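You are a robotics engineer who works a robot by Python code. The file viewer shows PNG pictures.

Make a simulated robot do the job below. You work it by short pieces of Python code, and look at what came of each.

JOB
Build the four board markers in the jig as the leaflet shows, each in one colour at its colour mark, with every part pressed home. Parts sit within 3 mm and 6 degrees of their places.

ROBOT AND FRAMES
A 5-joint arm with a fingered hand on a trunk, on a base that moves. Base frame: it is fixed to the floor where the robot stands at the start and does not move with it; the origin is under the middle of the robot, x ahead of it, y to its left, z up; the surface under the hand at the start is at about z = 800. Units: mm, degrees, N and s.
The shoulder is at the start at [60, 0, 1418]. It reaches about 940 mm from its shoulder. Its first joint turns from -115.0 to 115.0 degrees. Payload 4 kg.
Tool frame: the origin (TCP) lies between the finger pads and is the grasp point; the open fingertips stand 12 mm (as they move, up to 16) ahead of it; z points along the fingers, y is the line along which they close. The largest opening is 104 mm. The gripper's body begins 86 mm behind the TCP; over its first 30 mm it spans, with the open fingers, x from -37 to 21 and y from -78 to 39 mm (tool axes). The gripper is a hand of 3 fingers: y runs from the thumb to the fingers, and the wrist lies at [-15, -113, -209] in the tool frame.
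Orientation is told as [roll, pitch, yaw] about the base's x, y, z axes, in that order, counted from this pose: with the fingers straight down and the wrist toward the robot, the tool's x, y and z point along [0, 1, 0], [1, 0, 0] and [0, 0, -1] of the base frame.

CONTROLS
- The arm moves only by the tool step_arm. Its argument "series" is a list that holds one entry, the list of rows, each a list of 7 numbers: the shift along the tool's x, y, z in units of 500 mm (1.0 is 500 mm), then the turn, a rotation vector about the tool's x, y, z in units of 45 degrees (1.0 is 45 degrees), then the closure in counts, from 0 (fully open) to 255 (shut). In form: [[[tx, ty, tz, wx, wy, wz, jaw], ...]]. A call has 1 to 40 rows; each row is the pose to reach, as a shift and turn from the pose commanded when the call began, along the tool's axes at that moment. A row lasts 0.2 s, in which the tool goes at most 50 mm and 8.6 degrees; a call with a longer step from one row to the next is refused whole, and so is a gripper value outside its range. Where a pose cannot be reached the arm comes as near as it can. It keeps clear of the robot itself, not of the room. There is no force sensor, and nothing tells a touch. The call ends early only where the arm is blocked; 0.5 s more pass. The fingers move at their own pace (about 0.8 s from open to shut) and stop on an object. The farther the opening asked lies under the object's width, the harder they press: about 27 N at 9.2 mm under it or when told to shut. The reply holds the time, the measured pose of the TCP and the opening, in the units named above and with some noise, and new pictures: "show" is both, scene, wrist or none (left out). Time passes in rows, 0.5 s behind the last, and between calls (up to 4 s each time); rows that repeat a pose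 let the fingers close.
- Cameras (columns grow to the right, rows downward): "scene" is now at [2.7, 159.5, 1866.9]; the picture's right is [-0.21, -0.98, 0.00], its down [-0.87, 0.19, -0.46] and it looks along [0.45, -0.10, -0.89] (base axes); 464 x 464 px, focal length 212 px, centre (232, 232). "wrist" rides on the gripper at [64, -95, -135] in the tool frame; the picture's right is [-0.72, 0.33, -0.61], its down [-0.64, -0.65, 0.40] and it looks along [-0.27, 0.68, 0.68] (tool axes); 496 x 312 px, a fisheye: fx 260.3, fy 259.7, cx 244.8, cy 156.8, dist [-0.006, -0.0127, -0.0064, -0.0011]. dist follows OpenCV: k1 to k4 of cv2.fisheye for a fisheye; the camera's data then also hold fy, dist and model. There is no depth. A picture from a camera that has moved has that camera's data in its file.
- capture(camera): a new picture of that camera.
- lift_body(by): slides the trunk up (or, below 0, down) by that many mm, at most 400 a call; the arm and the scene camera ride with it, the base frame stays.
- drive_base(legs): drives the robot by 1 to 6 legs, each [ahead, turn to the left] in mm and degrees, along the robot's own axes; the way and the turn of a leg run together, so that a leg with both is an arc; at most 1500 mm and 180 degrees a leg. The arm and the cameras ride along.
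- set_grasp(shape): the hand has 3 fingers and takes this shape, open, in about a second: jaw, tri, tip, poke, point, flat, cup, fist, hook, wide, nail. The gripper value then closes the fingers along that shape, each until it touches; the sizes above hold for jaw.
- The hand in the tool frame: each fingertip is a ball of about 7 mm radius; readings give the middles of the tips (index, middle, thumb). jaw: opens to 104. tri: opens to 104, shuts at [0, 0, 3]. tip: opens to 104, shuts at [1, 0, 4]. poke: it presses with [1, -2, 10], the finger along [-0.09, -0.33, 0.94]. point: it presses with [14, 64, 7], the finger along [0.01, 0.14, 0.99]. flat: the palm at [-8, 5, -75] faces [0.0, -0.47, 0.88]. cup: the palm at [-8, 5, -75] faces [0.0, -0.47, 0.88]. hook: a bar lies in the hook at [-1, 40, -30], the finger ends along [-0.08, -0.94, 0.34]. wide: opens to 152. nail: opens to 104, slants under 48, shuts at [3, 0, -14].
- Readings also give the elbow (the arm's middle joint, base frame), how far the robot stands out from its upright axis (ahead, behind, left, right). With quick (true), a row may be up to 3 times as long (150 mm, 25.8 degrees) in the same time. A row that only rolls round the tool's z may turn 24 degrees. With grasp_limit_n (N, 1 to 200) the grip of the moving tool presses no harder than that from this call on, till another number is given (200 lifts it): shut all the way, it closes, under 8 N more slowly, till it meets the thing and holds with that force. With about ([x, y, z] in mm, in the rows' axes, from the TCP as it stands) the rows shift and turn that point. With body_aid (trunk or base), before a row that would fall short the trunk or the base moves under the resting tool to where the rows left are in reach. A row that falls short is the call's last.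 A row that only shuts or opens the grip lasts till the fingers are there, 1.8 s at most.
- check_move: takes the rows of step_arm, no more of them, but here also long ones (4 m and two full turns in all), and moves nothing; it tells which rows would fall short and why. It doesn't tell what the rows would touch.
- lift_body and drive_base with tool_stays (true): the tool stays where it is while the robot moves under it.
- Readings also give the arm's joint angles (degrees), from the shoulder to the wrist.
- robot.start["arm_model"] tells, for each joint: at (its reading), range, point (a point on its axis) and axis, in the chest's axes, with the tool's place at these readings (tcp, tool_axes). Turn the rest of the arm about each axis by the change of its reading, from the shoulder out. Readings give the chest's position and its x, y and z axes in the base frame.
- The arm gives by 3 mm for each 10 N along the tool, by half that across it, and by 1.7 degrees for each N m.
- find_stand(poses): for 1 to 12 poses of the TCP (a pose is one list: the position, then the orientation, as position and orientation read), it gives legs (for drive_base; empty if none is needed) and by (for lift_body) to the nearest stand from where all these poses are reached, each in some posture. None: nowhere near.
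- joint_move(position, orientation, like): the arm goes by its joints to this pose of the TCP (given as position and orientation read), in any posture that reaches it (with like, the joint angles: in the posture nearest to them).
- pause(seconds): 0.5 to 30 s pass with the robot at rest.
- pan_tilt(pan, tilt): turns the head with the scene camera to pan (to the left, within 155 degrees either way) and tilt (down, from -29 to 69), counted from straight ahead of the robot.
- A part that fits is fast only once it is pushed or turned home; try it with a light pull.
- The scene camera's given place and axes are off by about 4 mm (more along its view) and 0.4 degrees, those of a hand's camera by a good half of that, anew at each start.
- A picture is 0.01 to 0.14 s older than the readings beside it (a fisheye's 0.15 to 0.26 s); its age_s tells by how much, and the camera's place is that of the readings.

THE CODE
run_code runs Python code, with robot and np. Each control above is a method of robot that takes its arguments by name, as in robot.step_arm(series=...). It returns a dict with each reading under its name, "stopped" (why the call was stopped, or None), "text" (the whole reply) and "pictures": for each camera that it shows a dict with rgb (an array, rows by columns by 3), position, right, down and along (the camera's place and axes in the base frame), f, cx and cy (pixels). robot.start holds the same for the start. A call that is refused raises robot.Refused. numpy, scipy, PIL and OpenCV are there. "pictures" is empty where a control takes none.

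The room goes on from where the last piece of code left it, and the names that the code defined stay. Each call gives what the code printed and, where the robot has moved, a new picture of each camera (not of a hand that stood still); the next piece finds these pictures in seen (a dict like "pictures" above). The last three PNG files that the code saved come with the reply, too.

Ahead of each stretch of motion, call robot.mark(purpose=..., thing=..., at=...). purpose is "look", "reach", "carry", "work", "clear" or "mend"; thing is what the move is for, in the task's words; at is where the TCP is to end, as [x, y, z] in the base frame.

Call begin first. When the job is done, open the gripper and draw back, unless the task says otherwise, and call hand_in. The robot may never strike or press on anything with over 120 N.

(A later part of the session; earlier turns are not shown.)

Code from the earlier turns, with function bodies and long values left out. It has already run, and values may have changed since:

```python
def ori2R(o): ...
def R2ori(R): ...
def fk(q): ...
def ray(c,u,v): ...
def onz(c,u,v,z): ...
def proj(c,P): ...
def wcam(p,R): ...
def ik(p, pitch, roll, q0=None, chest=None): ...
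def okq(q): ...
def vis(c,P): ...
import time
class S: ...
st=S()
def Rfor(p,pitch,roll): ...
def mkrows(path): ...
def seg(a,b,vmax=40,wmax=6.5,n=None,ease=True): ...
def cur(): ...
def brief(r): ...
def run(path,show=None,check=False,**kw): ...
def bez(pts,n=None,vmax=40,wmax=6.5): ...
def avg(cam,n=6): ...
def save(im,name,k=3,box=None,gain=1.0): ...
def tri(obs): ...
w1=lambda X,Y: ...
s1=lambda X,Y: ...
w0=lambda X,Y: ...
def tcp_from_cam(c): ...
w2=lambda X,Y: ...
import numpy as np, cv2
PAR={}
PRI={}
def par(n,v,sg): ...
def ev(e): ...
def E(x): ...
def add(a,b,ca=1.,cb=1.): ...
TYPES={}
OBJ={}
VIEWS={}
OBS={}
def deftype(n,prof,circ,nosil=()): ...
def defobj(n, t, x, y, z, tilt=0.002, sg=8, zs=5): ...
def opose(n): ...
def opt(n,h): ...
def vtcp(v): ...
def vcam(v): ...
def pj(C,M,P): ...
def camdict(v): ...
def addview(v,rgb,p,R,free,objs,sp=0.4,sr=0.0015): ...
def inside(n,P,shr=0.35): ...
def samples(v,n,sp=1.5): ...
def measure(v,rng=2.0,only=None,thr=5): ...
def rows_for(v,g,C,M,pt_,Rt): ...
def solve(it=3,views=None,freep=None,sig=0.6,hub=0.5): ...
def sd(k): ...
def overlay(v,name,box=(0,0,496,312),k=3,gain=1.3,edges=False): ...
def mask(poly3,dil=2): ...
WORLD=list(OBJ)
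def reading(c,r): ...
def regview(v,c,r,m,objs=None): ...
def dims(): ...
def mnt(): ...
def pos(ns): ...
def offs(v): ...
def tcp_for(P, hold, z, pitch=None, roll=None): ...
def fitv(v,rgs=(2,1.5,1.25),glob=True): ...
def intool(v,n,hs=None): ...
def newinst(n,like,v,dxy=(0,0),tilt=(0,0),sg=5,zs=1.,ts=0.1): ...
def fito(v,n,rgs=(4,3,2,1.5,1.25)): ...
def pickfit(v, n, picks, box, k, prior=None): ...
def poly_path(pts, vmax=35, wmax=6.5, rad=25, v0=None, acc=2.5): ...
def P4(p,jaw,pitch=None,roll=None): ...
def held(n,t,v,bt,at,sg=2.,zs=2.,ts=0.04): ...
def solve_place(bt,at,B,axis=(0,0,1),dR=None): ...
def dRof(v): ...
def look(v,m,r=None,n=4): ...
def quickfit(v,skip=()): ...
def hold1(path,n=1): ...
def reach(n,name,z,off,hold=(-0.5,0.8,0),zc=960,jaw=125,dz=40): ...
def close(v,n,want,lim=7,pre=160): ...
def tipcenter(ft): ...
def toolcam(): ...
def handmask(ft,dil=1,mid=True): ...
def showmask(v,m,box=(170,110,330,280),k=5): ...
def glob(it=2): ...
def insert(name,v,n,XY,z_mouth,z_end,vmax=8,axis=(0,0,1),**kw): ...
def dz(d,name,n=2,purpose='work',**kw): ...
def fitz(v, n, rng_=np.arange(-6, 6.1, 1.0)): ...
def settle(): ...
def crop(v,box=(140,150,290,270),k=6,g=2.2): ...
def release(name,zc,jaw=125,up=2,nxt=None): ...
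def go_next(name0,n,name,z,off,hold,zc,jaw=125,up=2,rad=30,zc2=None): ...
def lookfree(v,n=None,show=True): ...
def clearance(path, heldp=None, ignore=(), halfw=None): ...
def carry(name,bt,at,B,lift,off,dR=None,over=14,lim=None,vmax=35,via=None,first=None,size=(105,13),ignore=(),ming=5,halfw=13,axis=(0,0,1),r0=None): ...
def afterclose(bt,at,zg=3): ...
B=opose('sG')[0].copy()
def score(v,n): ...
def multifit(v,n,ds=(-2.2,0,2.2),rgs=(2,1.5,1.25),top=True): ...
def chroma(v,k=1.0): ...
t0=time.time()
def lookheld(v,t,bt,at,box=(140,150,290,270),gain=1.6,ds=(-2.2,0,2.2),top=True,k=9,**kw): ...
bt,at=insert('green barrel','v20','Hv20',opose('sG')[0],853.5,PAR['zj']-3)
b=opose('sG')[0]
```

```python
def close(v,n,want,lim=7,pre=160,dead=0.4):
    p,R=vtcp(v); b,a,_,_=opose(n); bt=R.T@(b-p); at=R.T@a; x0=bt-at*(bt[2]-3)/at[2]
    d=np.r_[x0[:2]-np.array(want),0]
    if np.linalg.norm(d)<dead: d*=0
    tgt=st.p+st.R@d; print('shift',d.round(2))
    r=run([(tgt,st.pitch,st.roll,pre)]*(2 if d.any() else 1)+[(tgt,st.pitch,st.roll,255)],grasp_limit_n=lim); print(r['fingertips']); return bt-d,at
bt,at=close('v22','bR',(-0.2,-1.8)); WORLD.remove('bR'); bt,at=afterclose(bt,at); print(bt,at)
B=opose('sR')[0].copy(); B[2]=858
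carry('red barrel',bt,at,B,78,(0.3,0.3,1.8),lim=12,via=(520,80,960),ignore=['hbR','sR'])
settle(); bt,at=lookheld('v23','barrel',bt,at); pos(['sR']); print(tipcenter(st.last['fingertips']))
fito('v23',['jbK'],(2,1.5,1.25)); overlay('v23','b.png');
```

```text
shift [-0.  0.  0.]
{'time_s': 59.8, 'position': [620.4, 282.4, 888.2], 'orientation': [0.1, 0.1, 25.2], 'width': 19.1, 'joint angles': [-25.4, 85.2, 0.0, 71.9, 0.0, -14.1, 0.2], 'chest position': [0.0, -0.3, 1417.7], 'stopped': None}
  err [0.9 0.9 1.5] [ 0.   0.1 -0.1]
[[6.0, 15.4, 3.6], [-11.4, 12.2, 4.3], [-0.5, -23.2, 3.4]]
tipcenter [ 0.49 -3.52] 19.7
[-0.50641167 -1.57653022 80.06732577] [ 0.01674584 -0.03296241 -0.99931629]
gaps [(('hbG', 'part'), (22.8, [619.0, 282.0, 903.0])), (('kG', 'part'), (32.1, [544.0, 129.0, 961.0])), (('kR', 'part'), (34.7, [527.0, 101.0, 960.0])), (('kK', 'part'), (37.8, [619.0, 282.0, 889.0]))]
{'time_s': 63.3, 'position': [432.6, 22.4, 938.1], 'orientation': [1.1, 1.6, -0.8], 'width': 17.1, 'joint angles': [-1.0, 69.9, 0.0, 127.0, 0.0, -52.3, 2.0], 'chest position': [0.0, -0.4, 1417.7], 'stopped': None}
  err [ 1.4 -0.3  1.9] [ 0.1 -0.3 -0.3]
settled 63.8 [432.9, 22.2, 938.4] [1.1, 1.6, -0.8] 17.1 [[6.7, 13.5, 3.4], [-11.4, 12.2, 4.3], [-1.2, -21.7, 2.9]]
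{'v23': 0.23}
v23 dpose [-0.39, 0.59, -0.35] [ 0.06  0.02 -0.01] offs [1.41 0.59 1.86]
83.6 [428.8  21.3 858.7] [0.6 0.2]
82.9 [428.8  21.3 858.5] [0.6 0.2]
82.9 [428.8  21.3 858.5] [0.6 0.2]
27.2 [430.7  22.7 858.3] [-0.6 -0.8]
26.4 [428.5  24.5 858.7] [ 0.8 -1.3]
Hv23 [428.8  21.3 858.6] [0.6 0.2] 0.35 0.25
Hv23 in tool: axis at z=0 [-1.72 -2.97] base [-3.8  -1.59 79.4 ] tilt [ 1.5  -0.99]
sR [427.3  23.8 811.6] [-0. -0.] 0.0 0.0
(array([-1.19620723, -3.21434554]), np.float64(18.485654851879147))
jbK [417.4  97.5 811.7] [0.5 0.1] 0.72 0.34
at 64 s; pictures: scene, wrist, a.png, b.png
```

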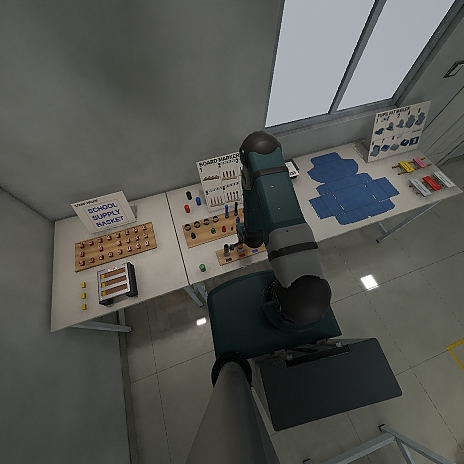

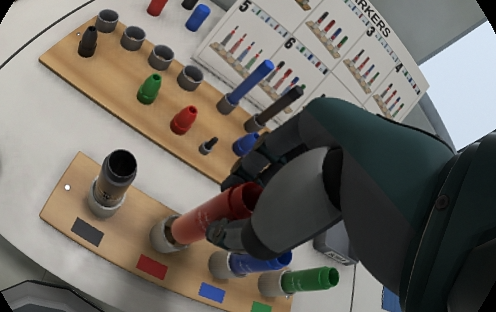

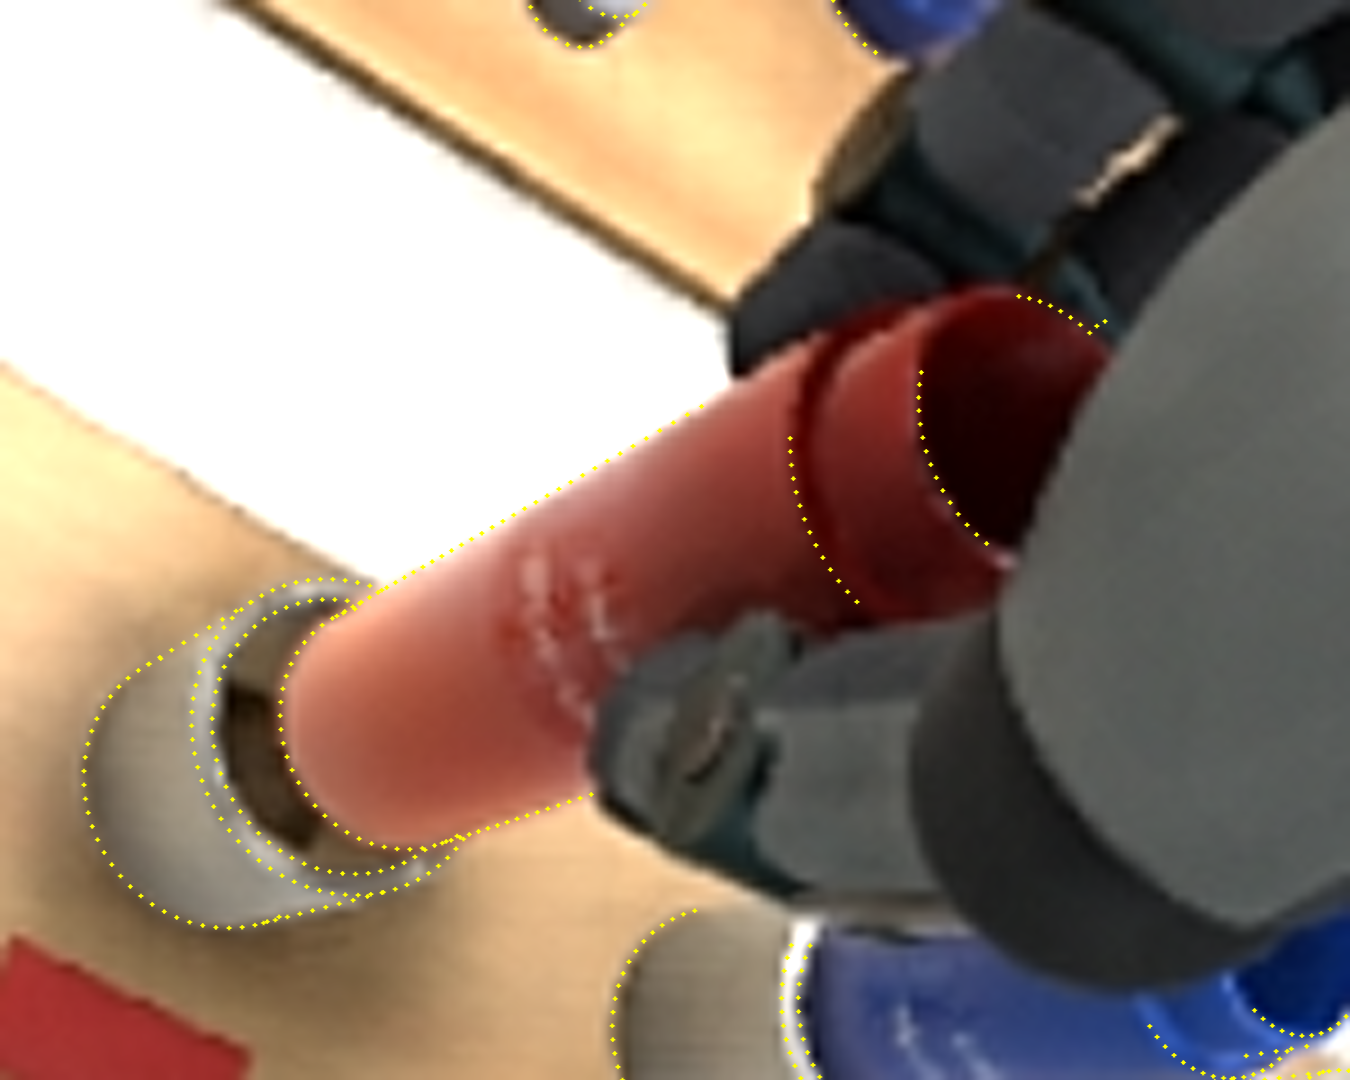

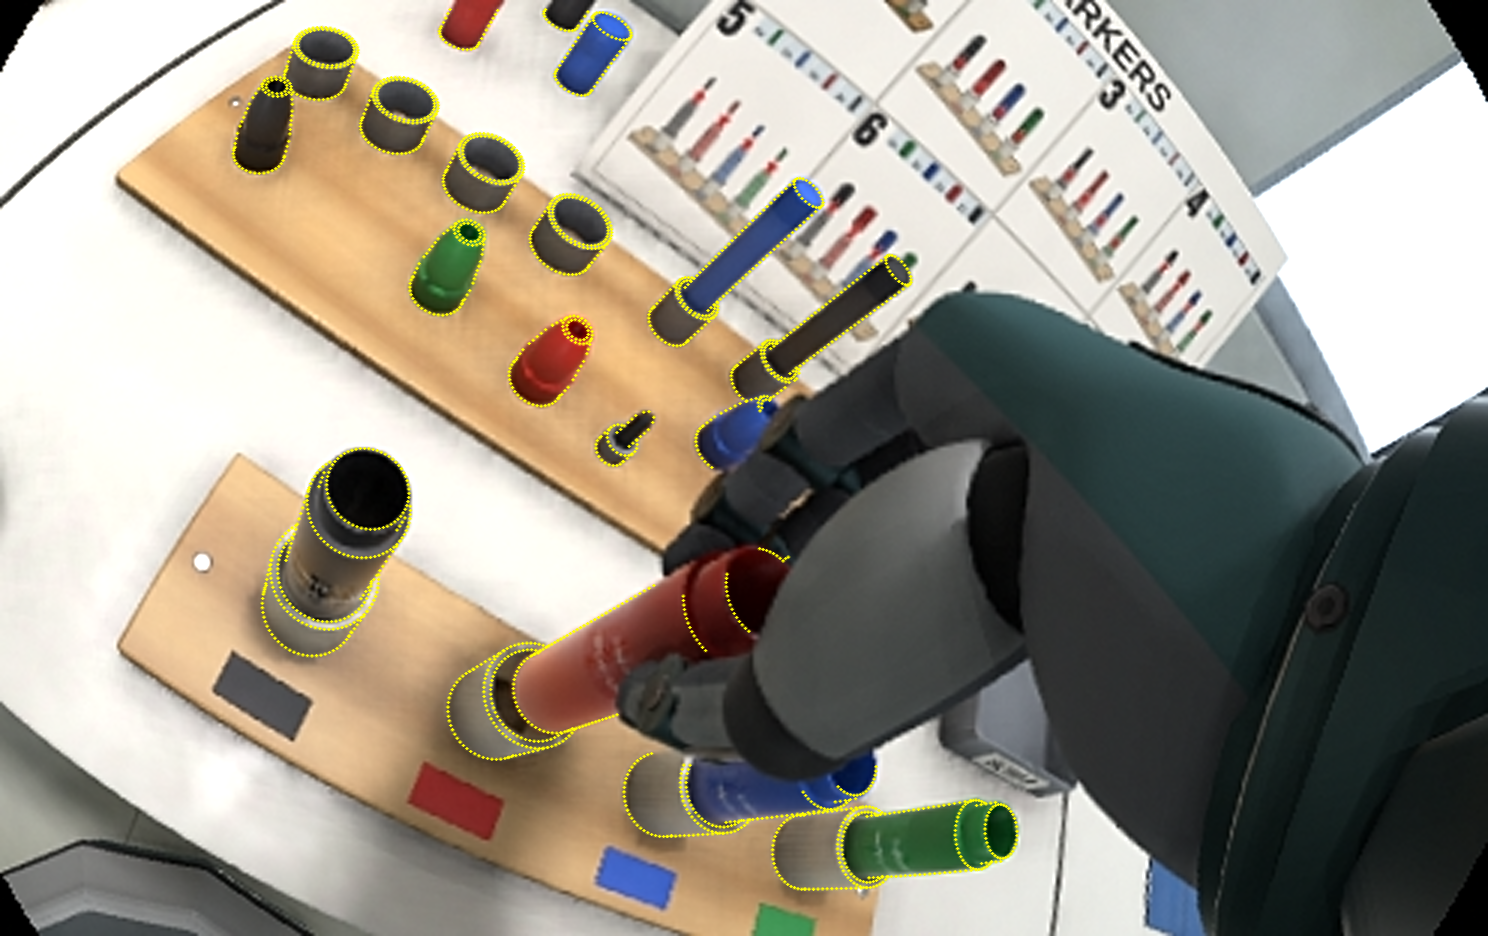

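```python
glob(1); pos(['sR','Hv23','jbB','jbK','jbG'])
bt,at=insert('red barrel','v23','Hv23',opose('sR')[0],853.5,PAR['zj']-3)
def checkin(v,t,bt,at,box=(140,150,290,270)):
    settle(); look(v,handmask(st.last['fingertips'])); n='H'+v; held(n,t,v,bt,at); VIEWS[v]['skip'].add((n,None)); fitv(v,(1.75,1.25),glob=False); VIEWS[v]['skip'].clear(); overlay(v,'b.png',box,8,1.6); VIEWS[v]['skip'].add((n,None))
    print('base if no slip',(vtcp(v)[0]+vtcp(v)[1]@bt).round(1))
checkin('v24','barrel',bt,at)
assert offs('v24')[2]<7
b=opose('sR')[0]; defobj('jbR','barrel',b[0],b[1],b[2],tilt=0.02,sg=1,zs=1); WORLD.append('jbR')
pos(['cB','cK','cG','cR']); dims()
go_next('red barrel','cB','blue ink core',914,(1.2,0.3,0.8),(-0.8,-1.8,0),965,jaw=135)
lookfree('v25','cB')
```

```text
glob 1.7 [('v21', 0.19), ('v22', 0.17), ('v23', 0.22)]
mount [-2.78, -0.39, -1.08] [0.37, 0.39, 0.58] [-0.18  0.28 -0.13] -0.0003
sR [427.1  24.  811.6] [-0. -0.] 0.36 0.35
Hv23 [428.7  21.4 858.5] [0.6 0.2] 0.49 0.44
jbB [435.6 -49.7 811.6] [ 0.7 -0.3] 0.45 0.41
jbK [417.3  97.6 811.7] [0.5 0.1] 0.74 0.46
jbG [ 446.2 -124.5  811.5] [ 0.  -0.1] 0.61 0.82
Hv23 in tool: axis at z=0 [-1.43 -3.05] base [-3.5  -1.69 79.6 ] tilt [ 1.49 -0.98]
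corr [-2.46  2.33 -5.  ] -0.62 0.29
{'time_s': 66.5, 'position': [431.4, 25.1, 889.9], 'orientation': [1.2, 1.1, -0.5], 'width': 17.0, 'joint angles': [-1.3, 78.7, 0.0, 120.2, 0.0, -54.8, 2.2], 'chest position': [-0.7, -0.5, 1417.7], 'stopped': None}
  err [2.7 0.1 3.6] [ 0.1 -0.2 -0.1]
[[6.5, 13.1, 2.5], [-11.4, 12.2, 4.3], [-1.7, -19.5, 2.8]]
settled 67.0 [431.4, 25.2, 889.8] [1.2, 1.1, -0.5] 17.0 [[6.5, 13.1, 2.5], [-10.8, 10.2, 3.2], [-1.7, -19.5, 2.8]]
{'v24': 0.21}
v24 dpose [-0.85, 0.01, 0.47] [ 0.03  0.08 -0.05] offs [1.46 0.26 3.58]
base if no slip [426.8  23.8 810.2]
cB [648.1  49.5 807.1] [-0.1 -0. ] 0.0 0.0
cK [655.   -4.9 807.1] [-0.1 -0.1] 0.0 0.0
cG [661.8 -59.3 807.1] [ 0.  -0.1] 0.0 0.0
cR [ 668.7 -113.9  807.1] [-0.1 -0. ] 0.0 0.0
{'zt': 799.0, 'zb': 807.1, 'zj': 811.6, 'b_r': 12.9, 'b_h': 94.5, 'b_rn': 10.8, 'b_H': 105.0, 'b_ri': 9.8, 'hb_r': 17.4, 'hb_ri': 15.5, 'hb_h': 21.8, 'c_r': 8.2, 'c_H': 112.2, 'hc_r': 12.7, 'hc_ri': 10.8, 'hc_h': 26.0, 'k_r': 12.9, 'k_h': 13.2, 'k_r2': 12.7, 'k_rt': 6.7, 'k_H': 41.9, 'k_ri': 4.9, 'k_rm': 10.2, 'k_hm': 30.2, 'n_r': 4.0, 'n_h': 29.8, 'n_H': 36.3, 'hn_r': 7.5, 'hn_ri': 5.0, 'hn_h': 10.9, 'p_r': 13.7, 'p_rt': 13.8, 'p_h': 14.3, 'p_H': 50.4, 's_r': 16.9, 's_ri': 14.7, 's_h': 39.9}
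{'time_s': 68.5, 'position': [431.6, 25.3, 889.9], 'orientation': [1.2, 1.2, -0.5], 'width': 49.6, 'joint angles': [-1.3, 78.6, 0.0, 120.3, 0.0, -54.8, 2.2], 'chest position': [0.0, -0.5, 1417.7], 'stopped': None}
  err [2.9 0.3 1.6] [ 0.1 -0.1 -0.1]
{'time_s': 71.3, 'position': [649.7, 51.3, 915.4], 'orientation': [0.1, -0.1, 3.2], 'width': 49.6, 'joint angles': [-3.4, 78.0, 0.0, 85.0, 0.0, -20.1, 0.3], 'chest position': [0.0, -0.5, 1417.7], 'stopped': None}
  err [1.  1.2 2.2] [ 0.1 -0.1 -0.1]
settled 71.8 [649.3, 51.2, 915.4] [0.1, -0.2, 3.2] 49.6 [[5.9, 32.1, 3.6], [-10.5, 30.3, 3.2], [0.0, -32.9, 3.3]]
{'v25': 0.16}
v25 dpose [0.32, 0.73, -0.37] [-0.    0.01  0.02] offs [2.29 1.63 1.76]
cB in tool: axis at z=0 [-2.07 -3.24] base [ -2.59  -3.11 107.87] tilt [ 0.27 -0.07]
at 72 s; pictures: scene, wrist, b.png, a.png
```

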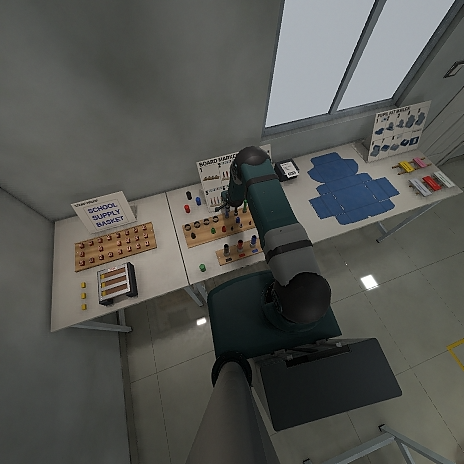

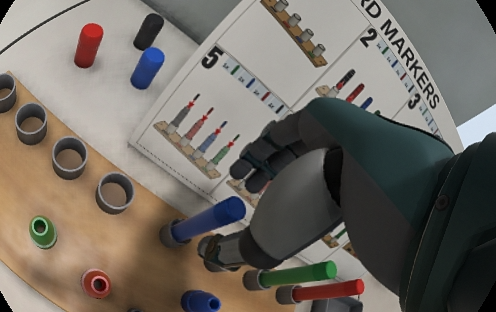

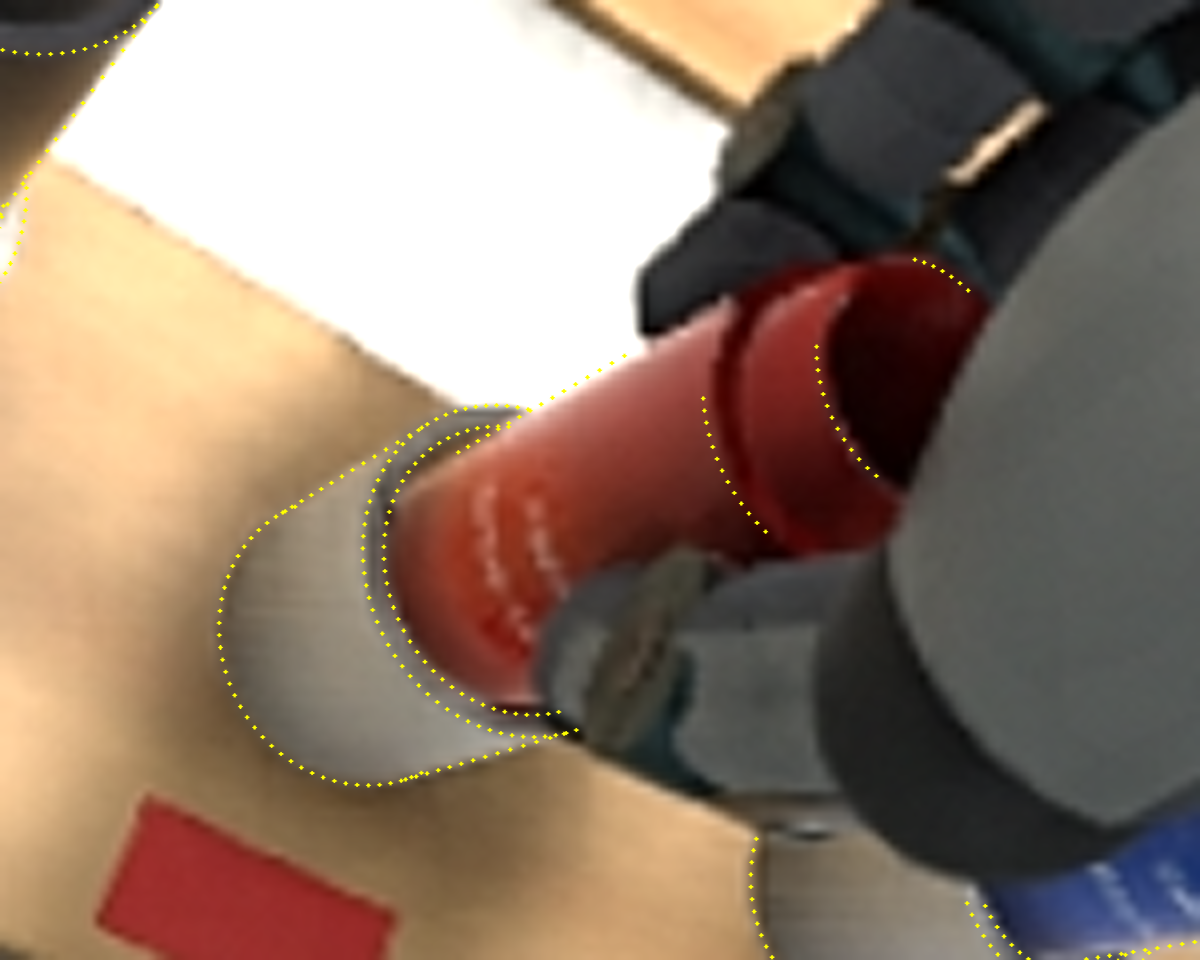

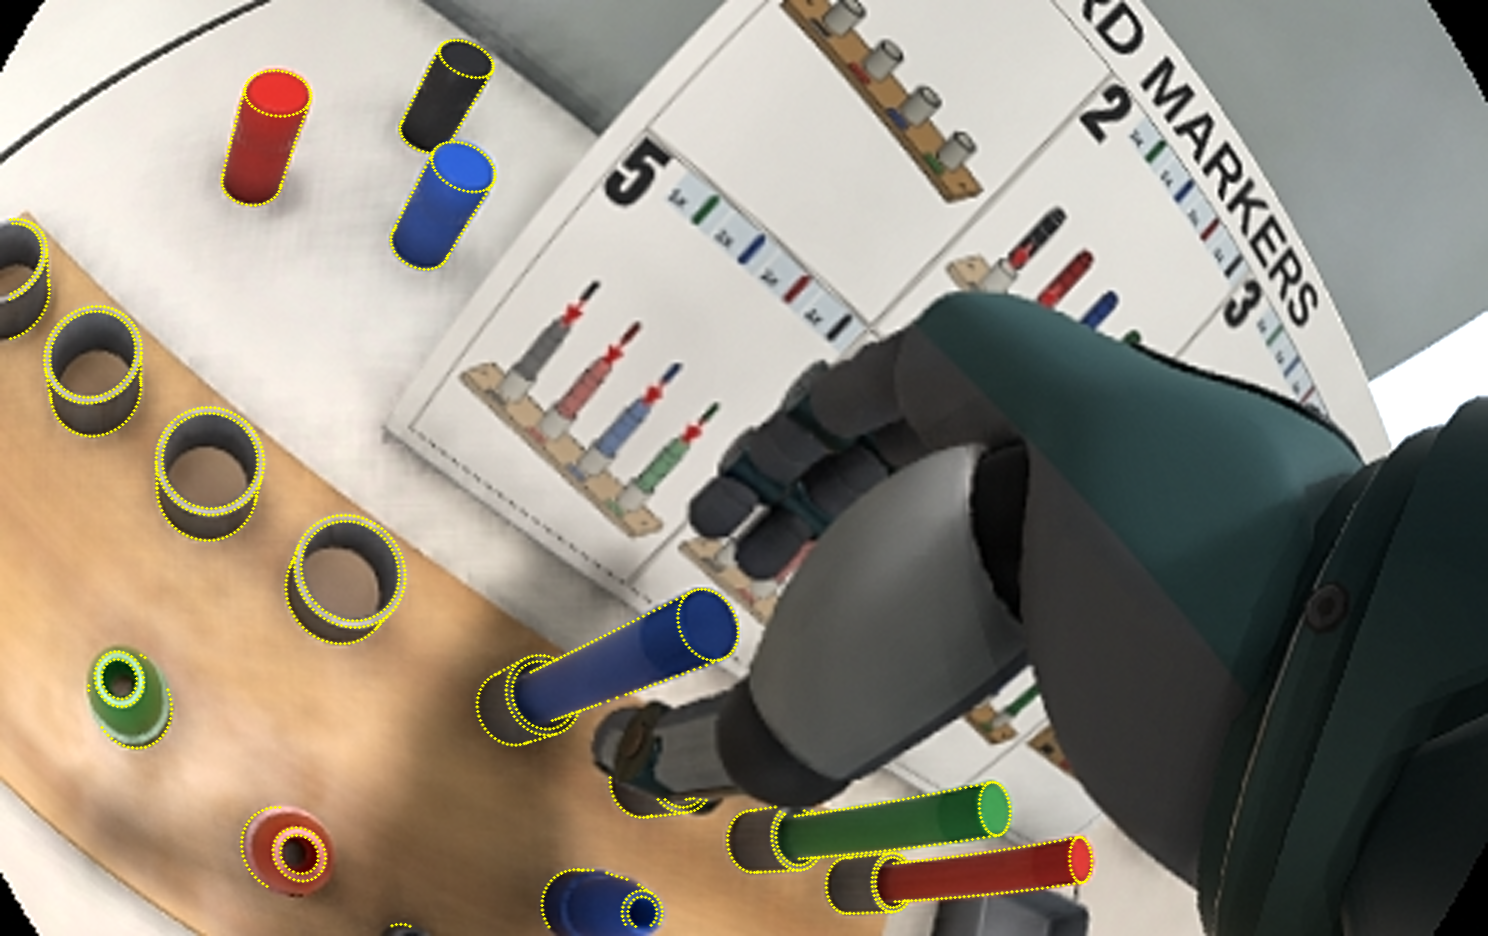

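```python
bt,at=close('v25','cB',(-0.8,-2.0),pre=180); WORLD.remove('cB'); bt,at=afterclose(bt,at); print(bt,at)
settle(); bt,at=lookheld('v26','core',bt,at)
```

```text
shift [-1.29 -1.23  0.  ]
{'time_s': 73.9, 'position': [649.1, 48.0, 915.3], 'orientation': [0.0, -0.1, 3.2], 'width': 7.3, 'joint angles': [-3.3, 77.8, 0.0, 85.6, 0.0, -20.5, 0.2], 'chest position': [0.0, -0.5, 1417.7], 'stopped': None}
  err [ 1.6 -0.8  2.1] [ 0.  -0.1  0. ]
[[6.3, 10.5, 4.8], [-10.7, 7.8, 3.9], [-0.3, -16.1, 3.0]]
tipcenter [-0.44 -1.95] 14.2
[ -1.30158508  -1.87871722 107.86973808] [ 0.01109917 -0.00637275 -0.99991809]
settled 74.4 [649.2, 48.2, 915.7] [0.2, -0.2, 3.2] 5.0 [[6.3, 10.5, 4.8], [-10.7, 7.8, 3.9], [-1.2, -15.3, 4.0]]
{'v26': 0.17}
v26 dpose [-0.13, 1.13, -0.67] [-0.03  0.08 -0.01] offs [1.43 1.2  1.78]
40.5 [647.4  50.1 808.4] [-0.9 -0.4]
40.4 [649.3  47.7 806.6] [-1.1  0.7]
40.3 [649.3  47.7 806.6] [-1.1  0.7]
40.3 [647.4  50.2 808.4] [-0.9 -0.5]
40.3 [647.5  50.  808.4] [-1.  -0.4]
Hv26 [647.5  50.  808.4] [-0.9 -0.3] 1.19 0.79
Hv26 in tool: axis at z=0 [-0.45 -3.26] base [ -0.25  -1.59 106.61] tilt [-0.1 -0.9]
at 74 s; pictures: scene, wrist, a.png
```

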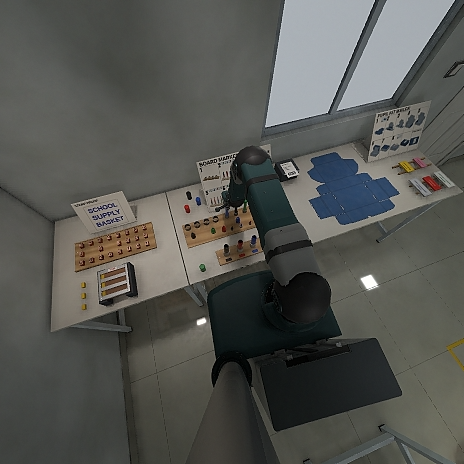

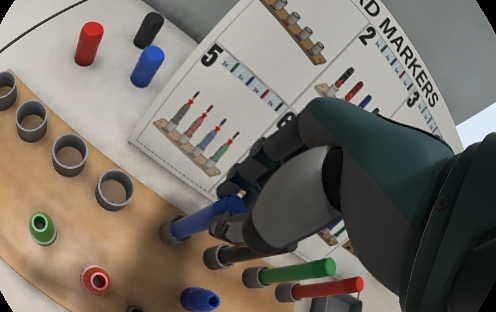

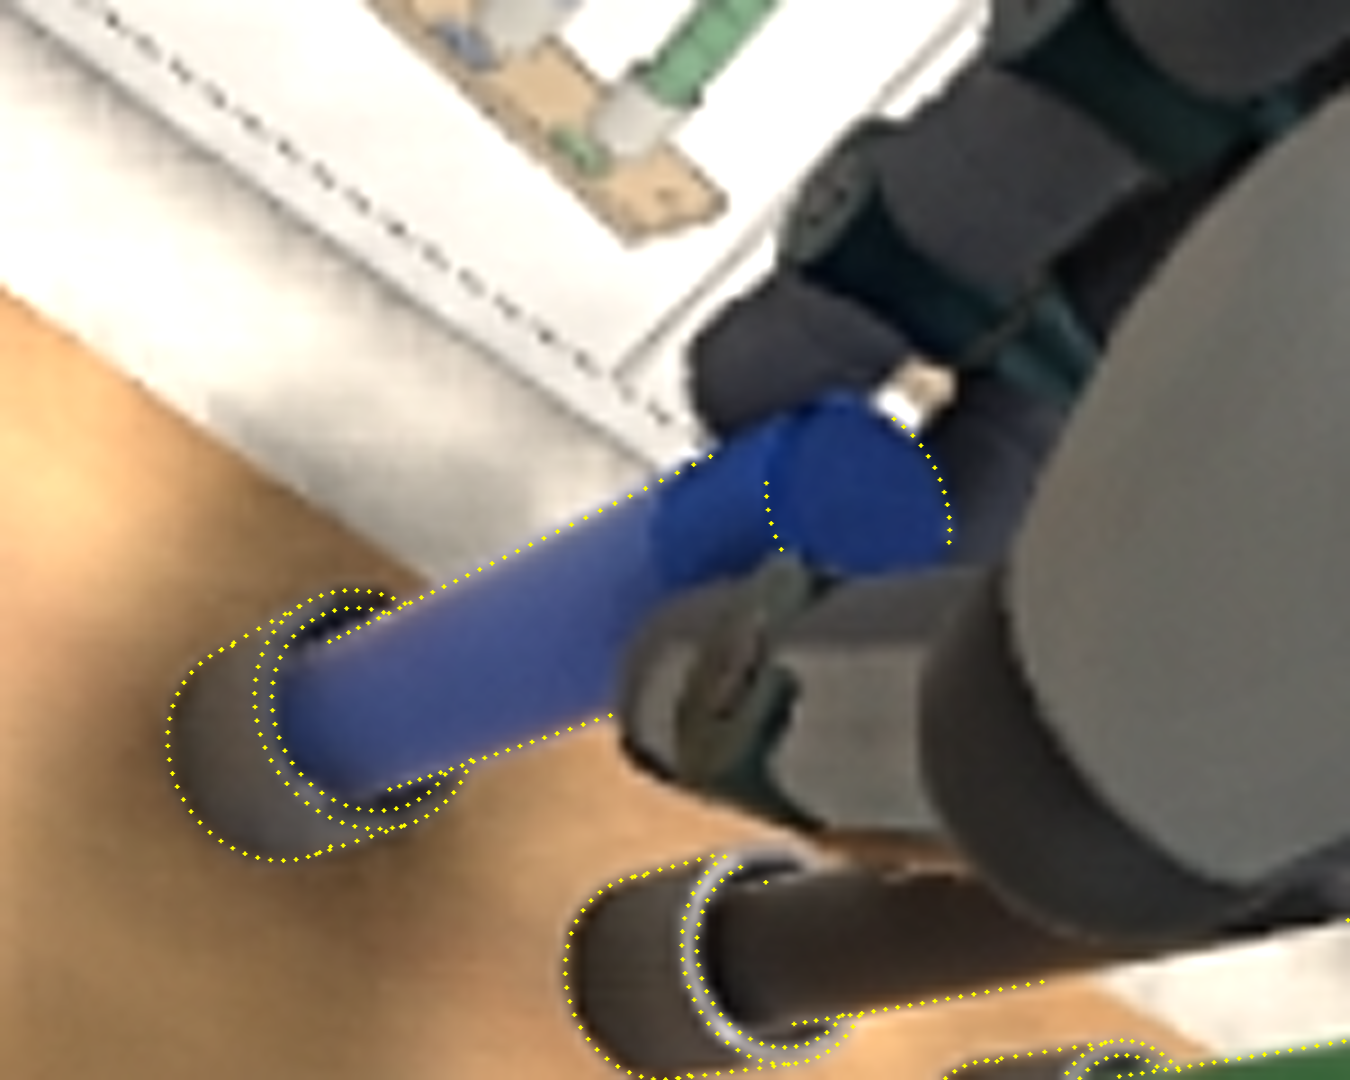

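```python
VIEWS['v26']['skip'].add(('Hv26',None)); measure('v26',1.25)
bt=np.array([-0.8,-1.8,107.5]); at=np.array([-0.45,-2.8,0])-bt; at/=np.linalg.norm(at)
B=opt('jbB','b_H')+[0,0,6]
carry('blue ink core',bt,at,B,75,(0.3,0.3,1.8),over=16,size=(112,8.2),ignore=['hcB'],halfw=8,via=(520,-10,1048),ming=3)
settle(); bt,at=lookheld('v27','core',bt,at); print(opt('jbB','b_H'),tipcenter(st.last['fingertips'])); overlay('v27','b.png');
```

```text
gaps [(('jbB', 'part'), (4.2, [439.0, -51.0, 1028.0])), (('cK', 'hand'), (28.1, [647.0, 49.0, 923.0])), (('hcK', 'part'), (32.7, [647.0, 49.0, 915.0])), (('cK', 'part'), (35.5, [634.0, 42.0, 988.0]))]
{'time_s': 77.5, 'position': [438.7, -50.3, 1028.6], 'orientation': [0.3, 0.6, -10.4], 'width': 5.3, 'joint angles': [10.0, 52.6, 0.0, 137.1, 0.0, -46.0, 0.5], 'chest position': [0.2, -0.5, 1417.7], 'stopped': None}
  err [-0.7  0.2  0.4] [ 0.1  0.  -0.1]
settled 78.0 [438.7, -50.5, 1028.9] [0.3, 0.6, -10.4] 5.3 [[6.3, 10.5, 4.8], [-10.7, 7.8, 3.9], [0.2, -16.3, 3.4]]
{'v27': 0.21}
v27 dpose [0.33, 0.25, 0.1] [ 0.04  0.04 -0.03] offs [-0.74 -0.29  0.86]
77.9 [433.1 -51.5 921.8] [1.5 0.3]
77.7 [433.3 -51.5 921.8] [1.4 0.3]
77.7 [433.2 -51.6 921.7] [1.5 0.3]
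77.5 [433.3 -51.6 921.8] [1.4 0.3]
77.2 [432.3 -50.9 920.7] [ 2.4 -0.4]
Hv27 [433.1 -51.5 921.8] [1.5 0.3] 0.38 0.39
Hv27 in tool: axis at z=0 [-0.61 -2.59] base [ -2.47  -4.13 107.32] tilt [0.99 0.82]
[436.83006708 -50.18909868 916.56689507] (array([-0.41880423, -2.06493635]), np.float64(14.24850714109536))
at 78 s; pictures: scene, wrist, a.png, b.png
```

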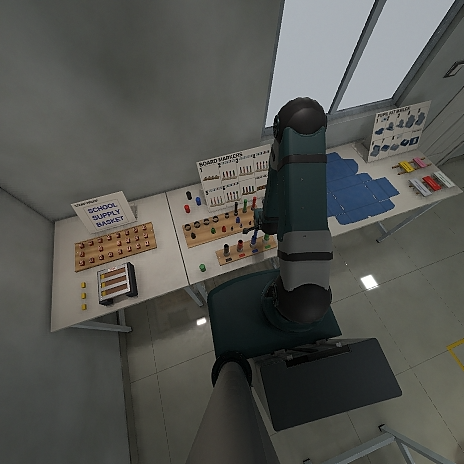

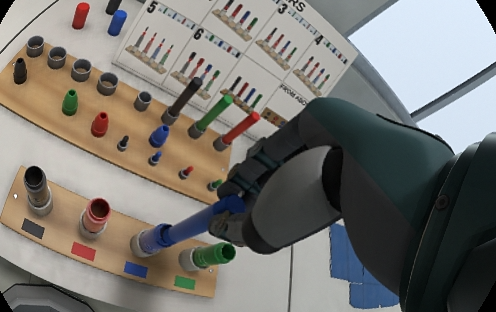

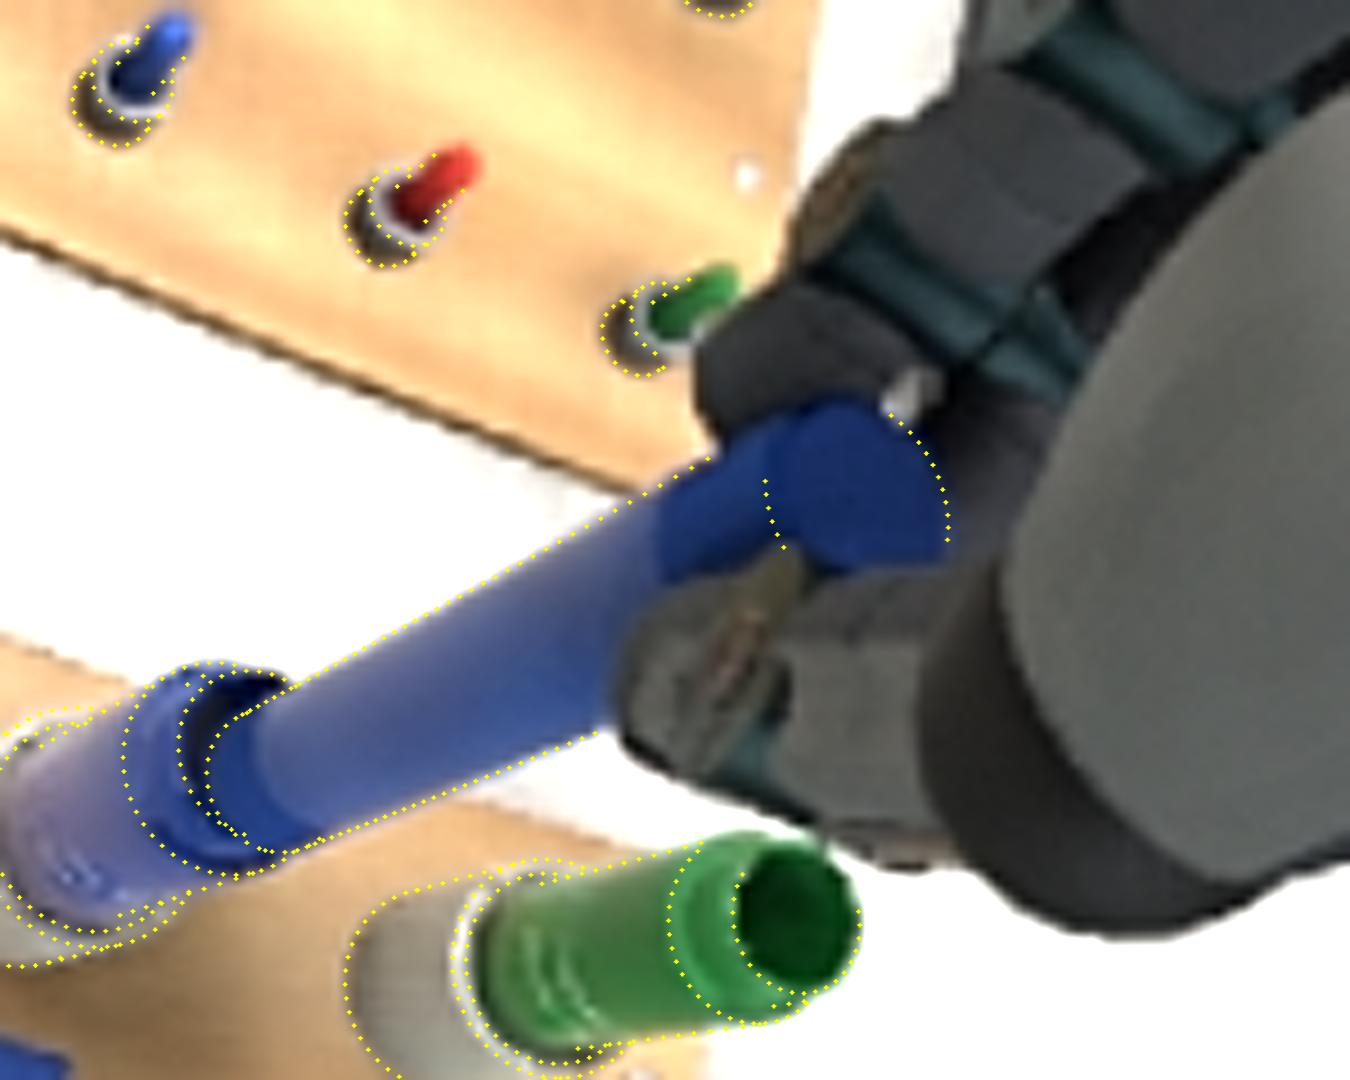

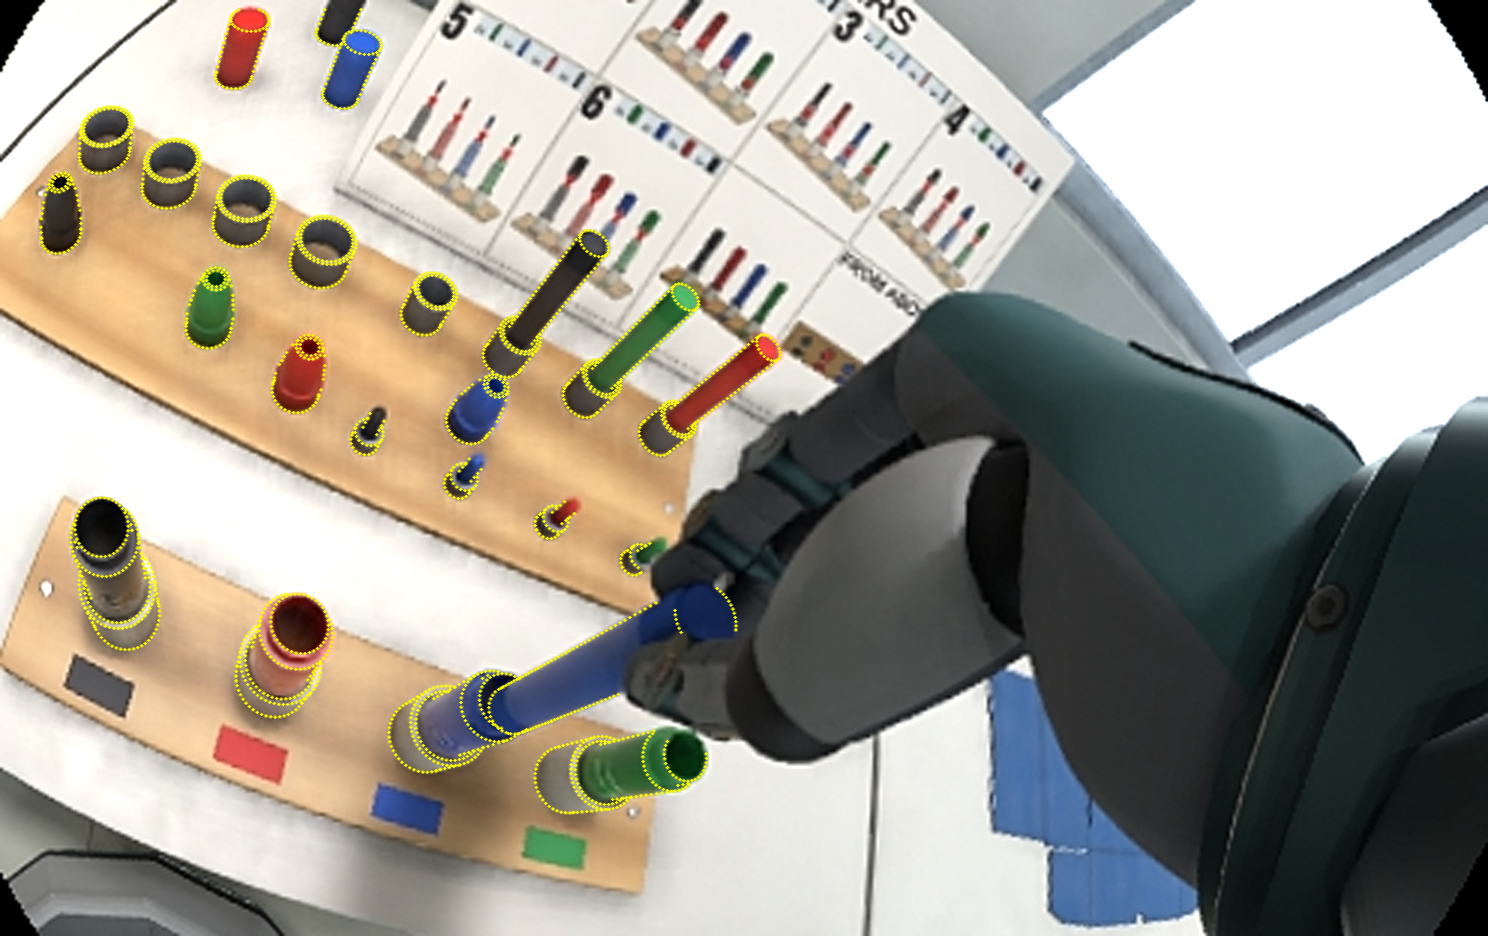

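```python
glob(2); pos(['jbK','jbR','jbB','jbG','Hv27']); print([opt(n,'b_H').round(1) for n in ['jbK','jbR','jbB','jbG']])
def align(name,v,n,B,axis=(0,0,1),nrow=3):
    bt,at=intool(v,n); p,pi,ro=solve_place(bt,at,B,axis,dRof(v)); tgt=p-offs(v); print('corr',(tgt-st.p).round(2),round(pi-st.pitch,2),round(ro-st.roll,2))
    robot.mark(purpose='carry',thing=name,at=tgt.tolist()); run(seg(cur(),(tgt,pi,ro,st.jaw),n=nrow)); return bt,at
bt,at=align('blue ink core','v27','Hv27',opt('jbB','b_H')+[0,0,2])
settle(); bt,at=lookheld('v28','core',bt,at,box=(125,170,275,280),ds=(-1.5,0,1.5)); print(opt('jbB','b_H'))
```

```text
glob 4.3 [('v25', 0.15), ('v26', 0.16), ('v27', 0.2)]
mount [-2.78, -0.36, -1.32] [0.34, 0.35, 0.52] [-0.19  0.29 -0.09] -0.0005
jbK [417.2  97.6 811.8] [0.6 0.1] 0.52 0.37
jbR [426.4  23.8 810.9] [ 0.4 -0.1] 0.84 0.65
jbB [435.7 -49.7 811.9] [ 0.6 -0.3] 0.41 0.38
jbG [ 446.3 -124.6  811.4] [ 0.1 -0.3] 0.52 0.73
Hv27 [433.1 -51.7 922. ] [1.5 0.3] 0.51 0.52
[array([418.3,  97.7, 916.7]), array([427.2,  23.6, 915.8]), array([436.8, -50.3, 916.8]), array([ 446.4, -125.1,  916.4])]
Hv27 in tool: axis at z=0 [-0.66 -2.58] base [ -2.48  -4.15 107.06] tilt [0.97 0.84]
corr [ 0.87  0.88 -3.05] -1.45 0.85
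{'time_s': 78.9, 'position': [439.6, -49.7, 1027.0], 'orientation': [0.6, -0.9, -10.9], 'width': 5.2, 'joint angles': [9.9, 53.6, 0.0, 137.1, 0.0, -48.6, 1.2], 'chest position': [0.0, -0.6, 1417.7], 'stopped': None}
  err [-0.6 -0.   1.8] [-0.1  0.  -0. ]
settled 79.4 [439.6, -49.6, 1027.0] [0.6, -0.9, -10.9] 5.2 [[6.3, 10.5, 4.8], [-10.7, 7.8, 3.9], [0.2, -16.3, 3.4]]
{'v28': 0.21}
v28 dpose [0.12, 0.02, -0.01] [0.09 0.01 0.02] offs [ 0.34 -0.34  1.58]
76.9 [437.9 -50.6 919.2] [0.3 0.1]
76.8 [437.9 -50.3 919.6] [0.1 0. ]
76.6 [437.9 -50.3 919.7] [0.1 0. ]
76.6 [437.9 -50.3 919.7] [ 0. -0.]
76.4 [437.9 -50.2 919.8] [ 0. -0.]
Hv28 [437.9 -50.3 919.6] [ 0.1 -0. ] 0.37 0.38
Hv28 in tool: axis at z=0 [-0.81 -2.38] base [ -2.46  -4.2  107.11] tilt [0.89 0.97]
[436.78541269 -50.27584813 916.82546121]
at 79 s; pictures: scene, wrist, a.png
```

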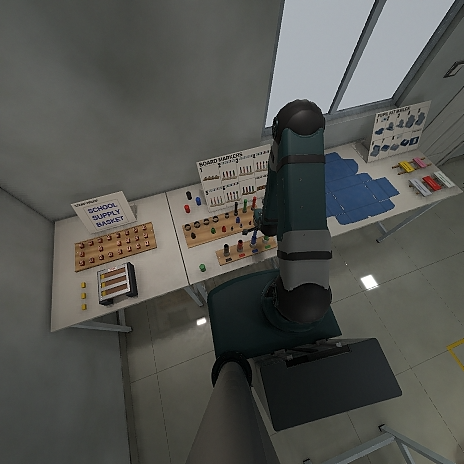

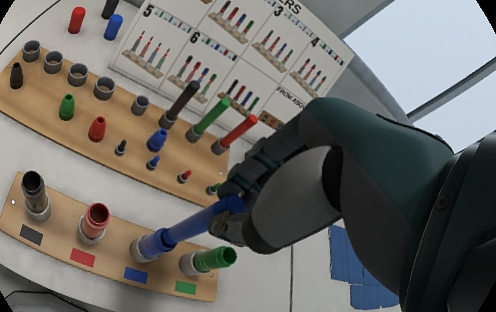

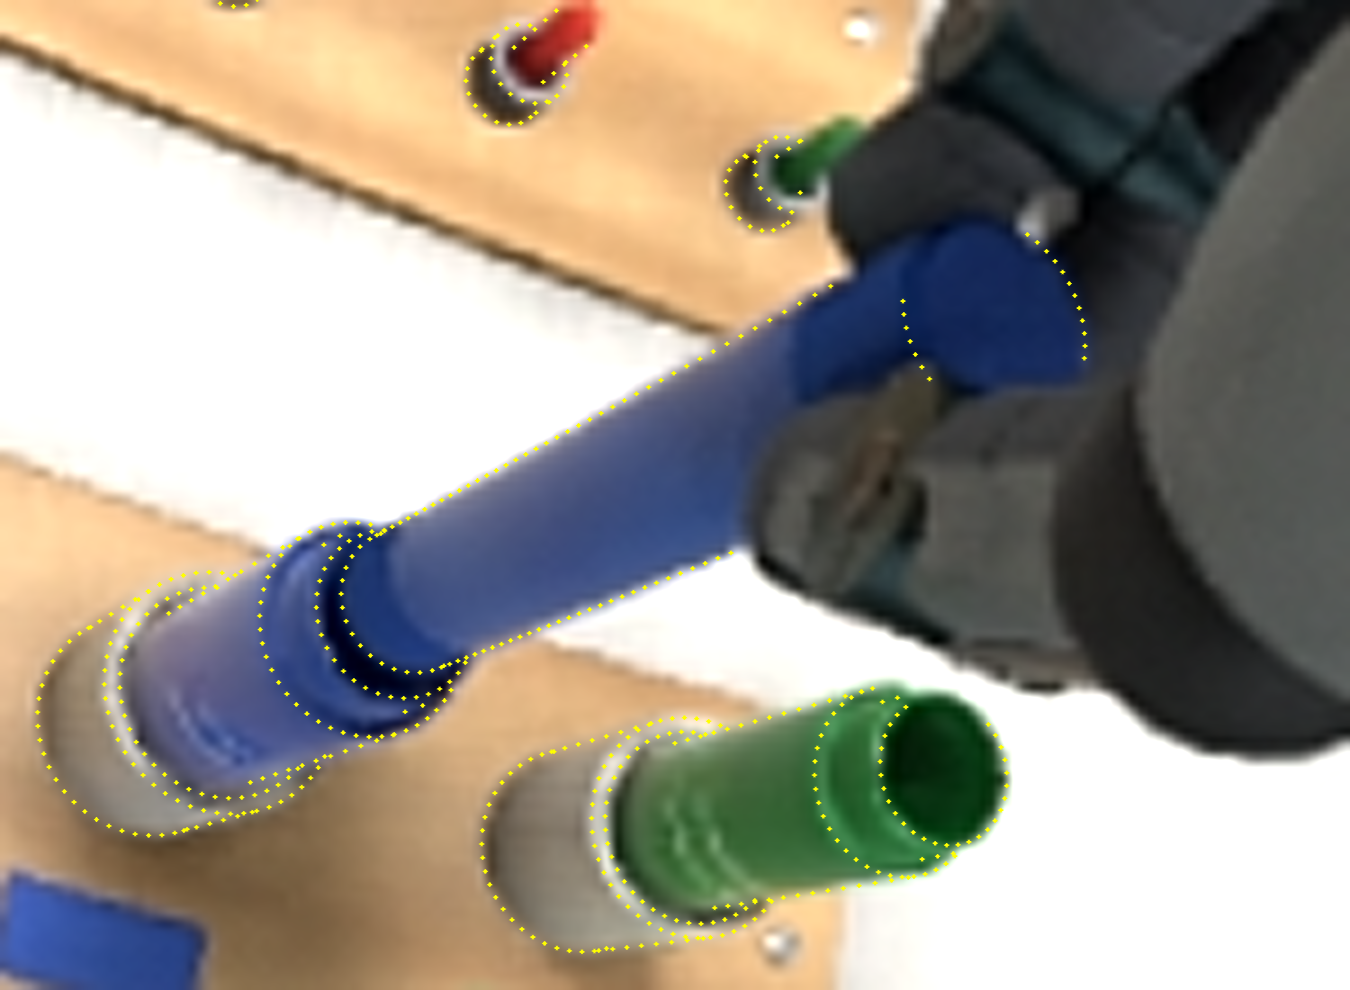

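```python
p0=st.p.copy(); a=(p0+[-1.3,0,-1],st.pitch,st.roll,255); tgt=p0+[-1.3,0,-16]
robot.mark(purpose='work',thing='blue ink core',at=tgt.tolist())
run([a]+poly_path([a,(tgt,st.pitch,st.roll,255)],vmax=6,acc=1.5))
checkin('v29','core',bt,at,box=(125,170,275,280))
```

```text
{'time_s': 80.9, 'position': [437.5, -49.2, 1009.7], 'orientation': [0.6, -0.9, -11.0], 'width': 5.2, 'joint angles': [9.9, 57.1, 0.0, 135.5, 0.0, -50.6, 1.1], 'chest position': [0.0, -0.5, 1417.7], 'stopped': None}
  err [-1.4  0.5  0.5] [-0.1  0.  -0.1]
settled 81.4 [437.4, -49.3, 1009.7] [0.6, -0.9, -11.0] 5.2 [[6.3, 10.5, 4.8], [-10.7, 7.8, 3.9], [0.2, -16.3, 3.4]]
{'v29': 0.22}
v29 dpose [0.1, -0.32, -0.2] [0.1  0.05 0.01] offs [-0.25 -0.29  0.53]
base if no slip [436.  -50.3 902.5]
at 81 s; pictures: scene, wrist, b.png
```

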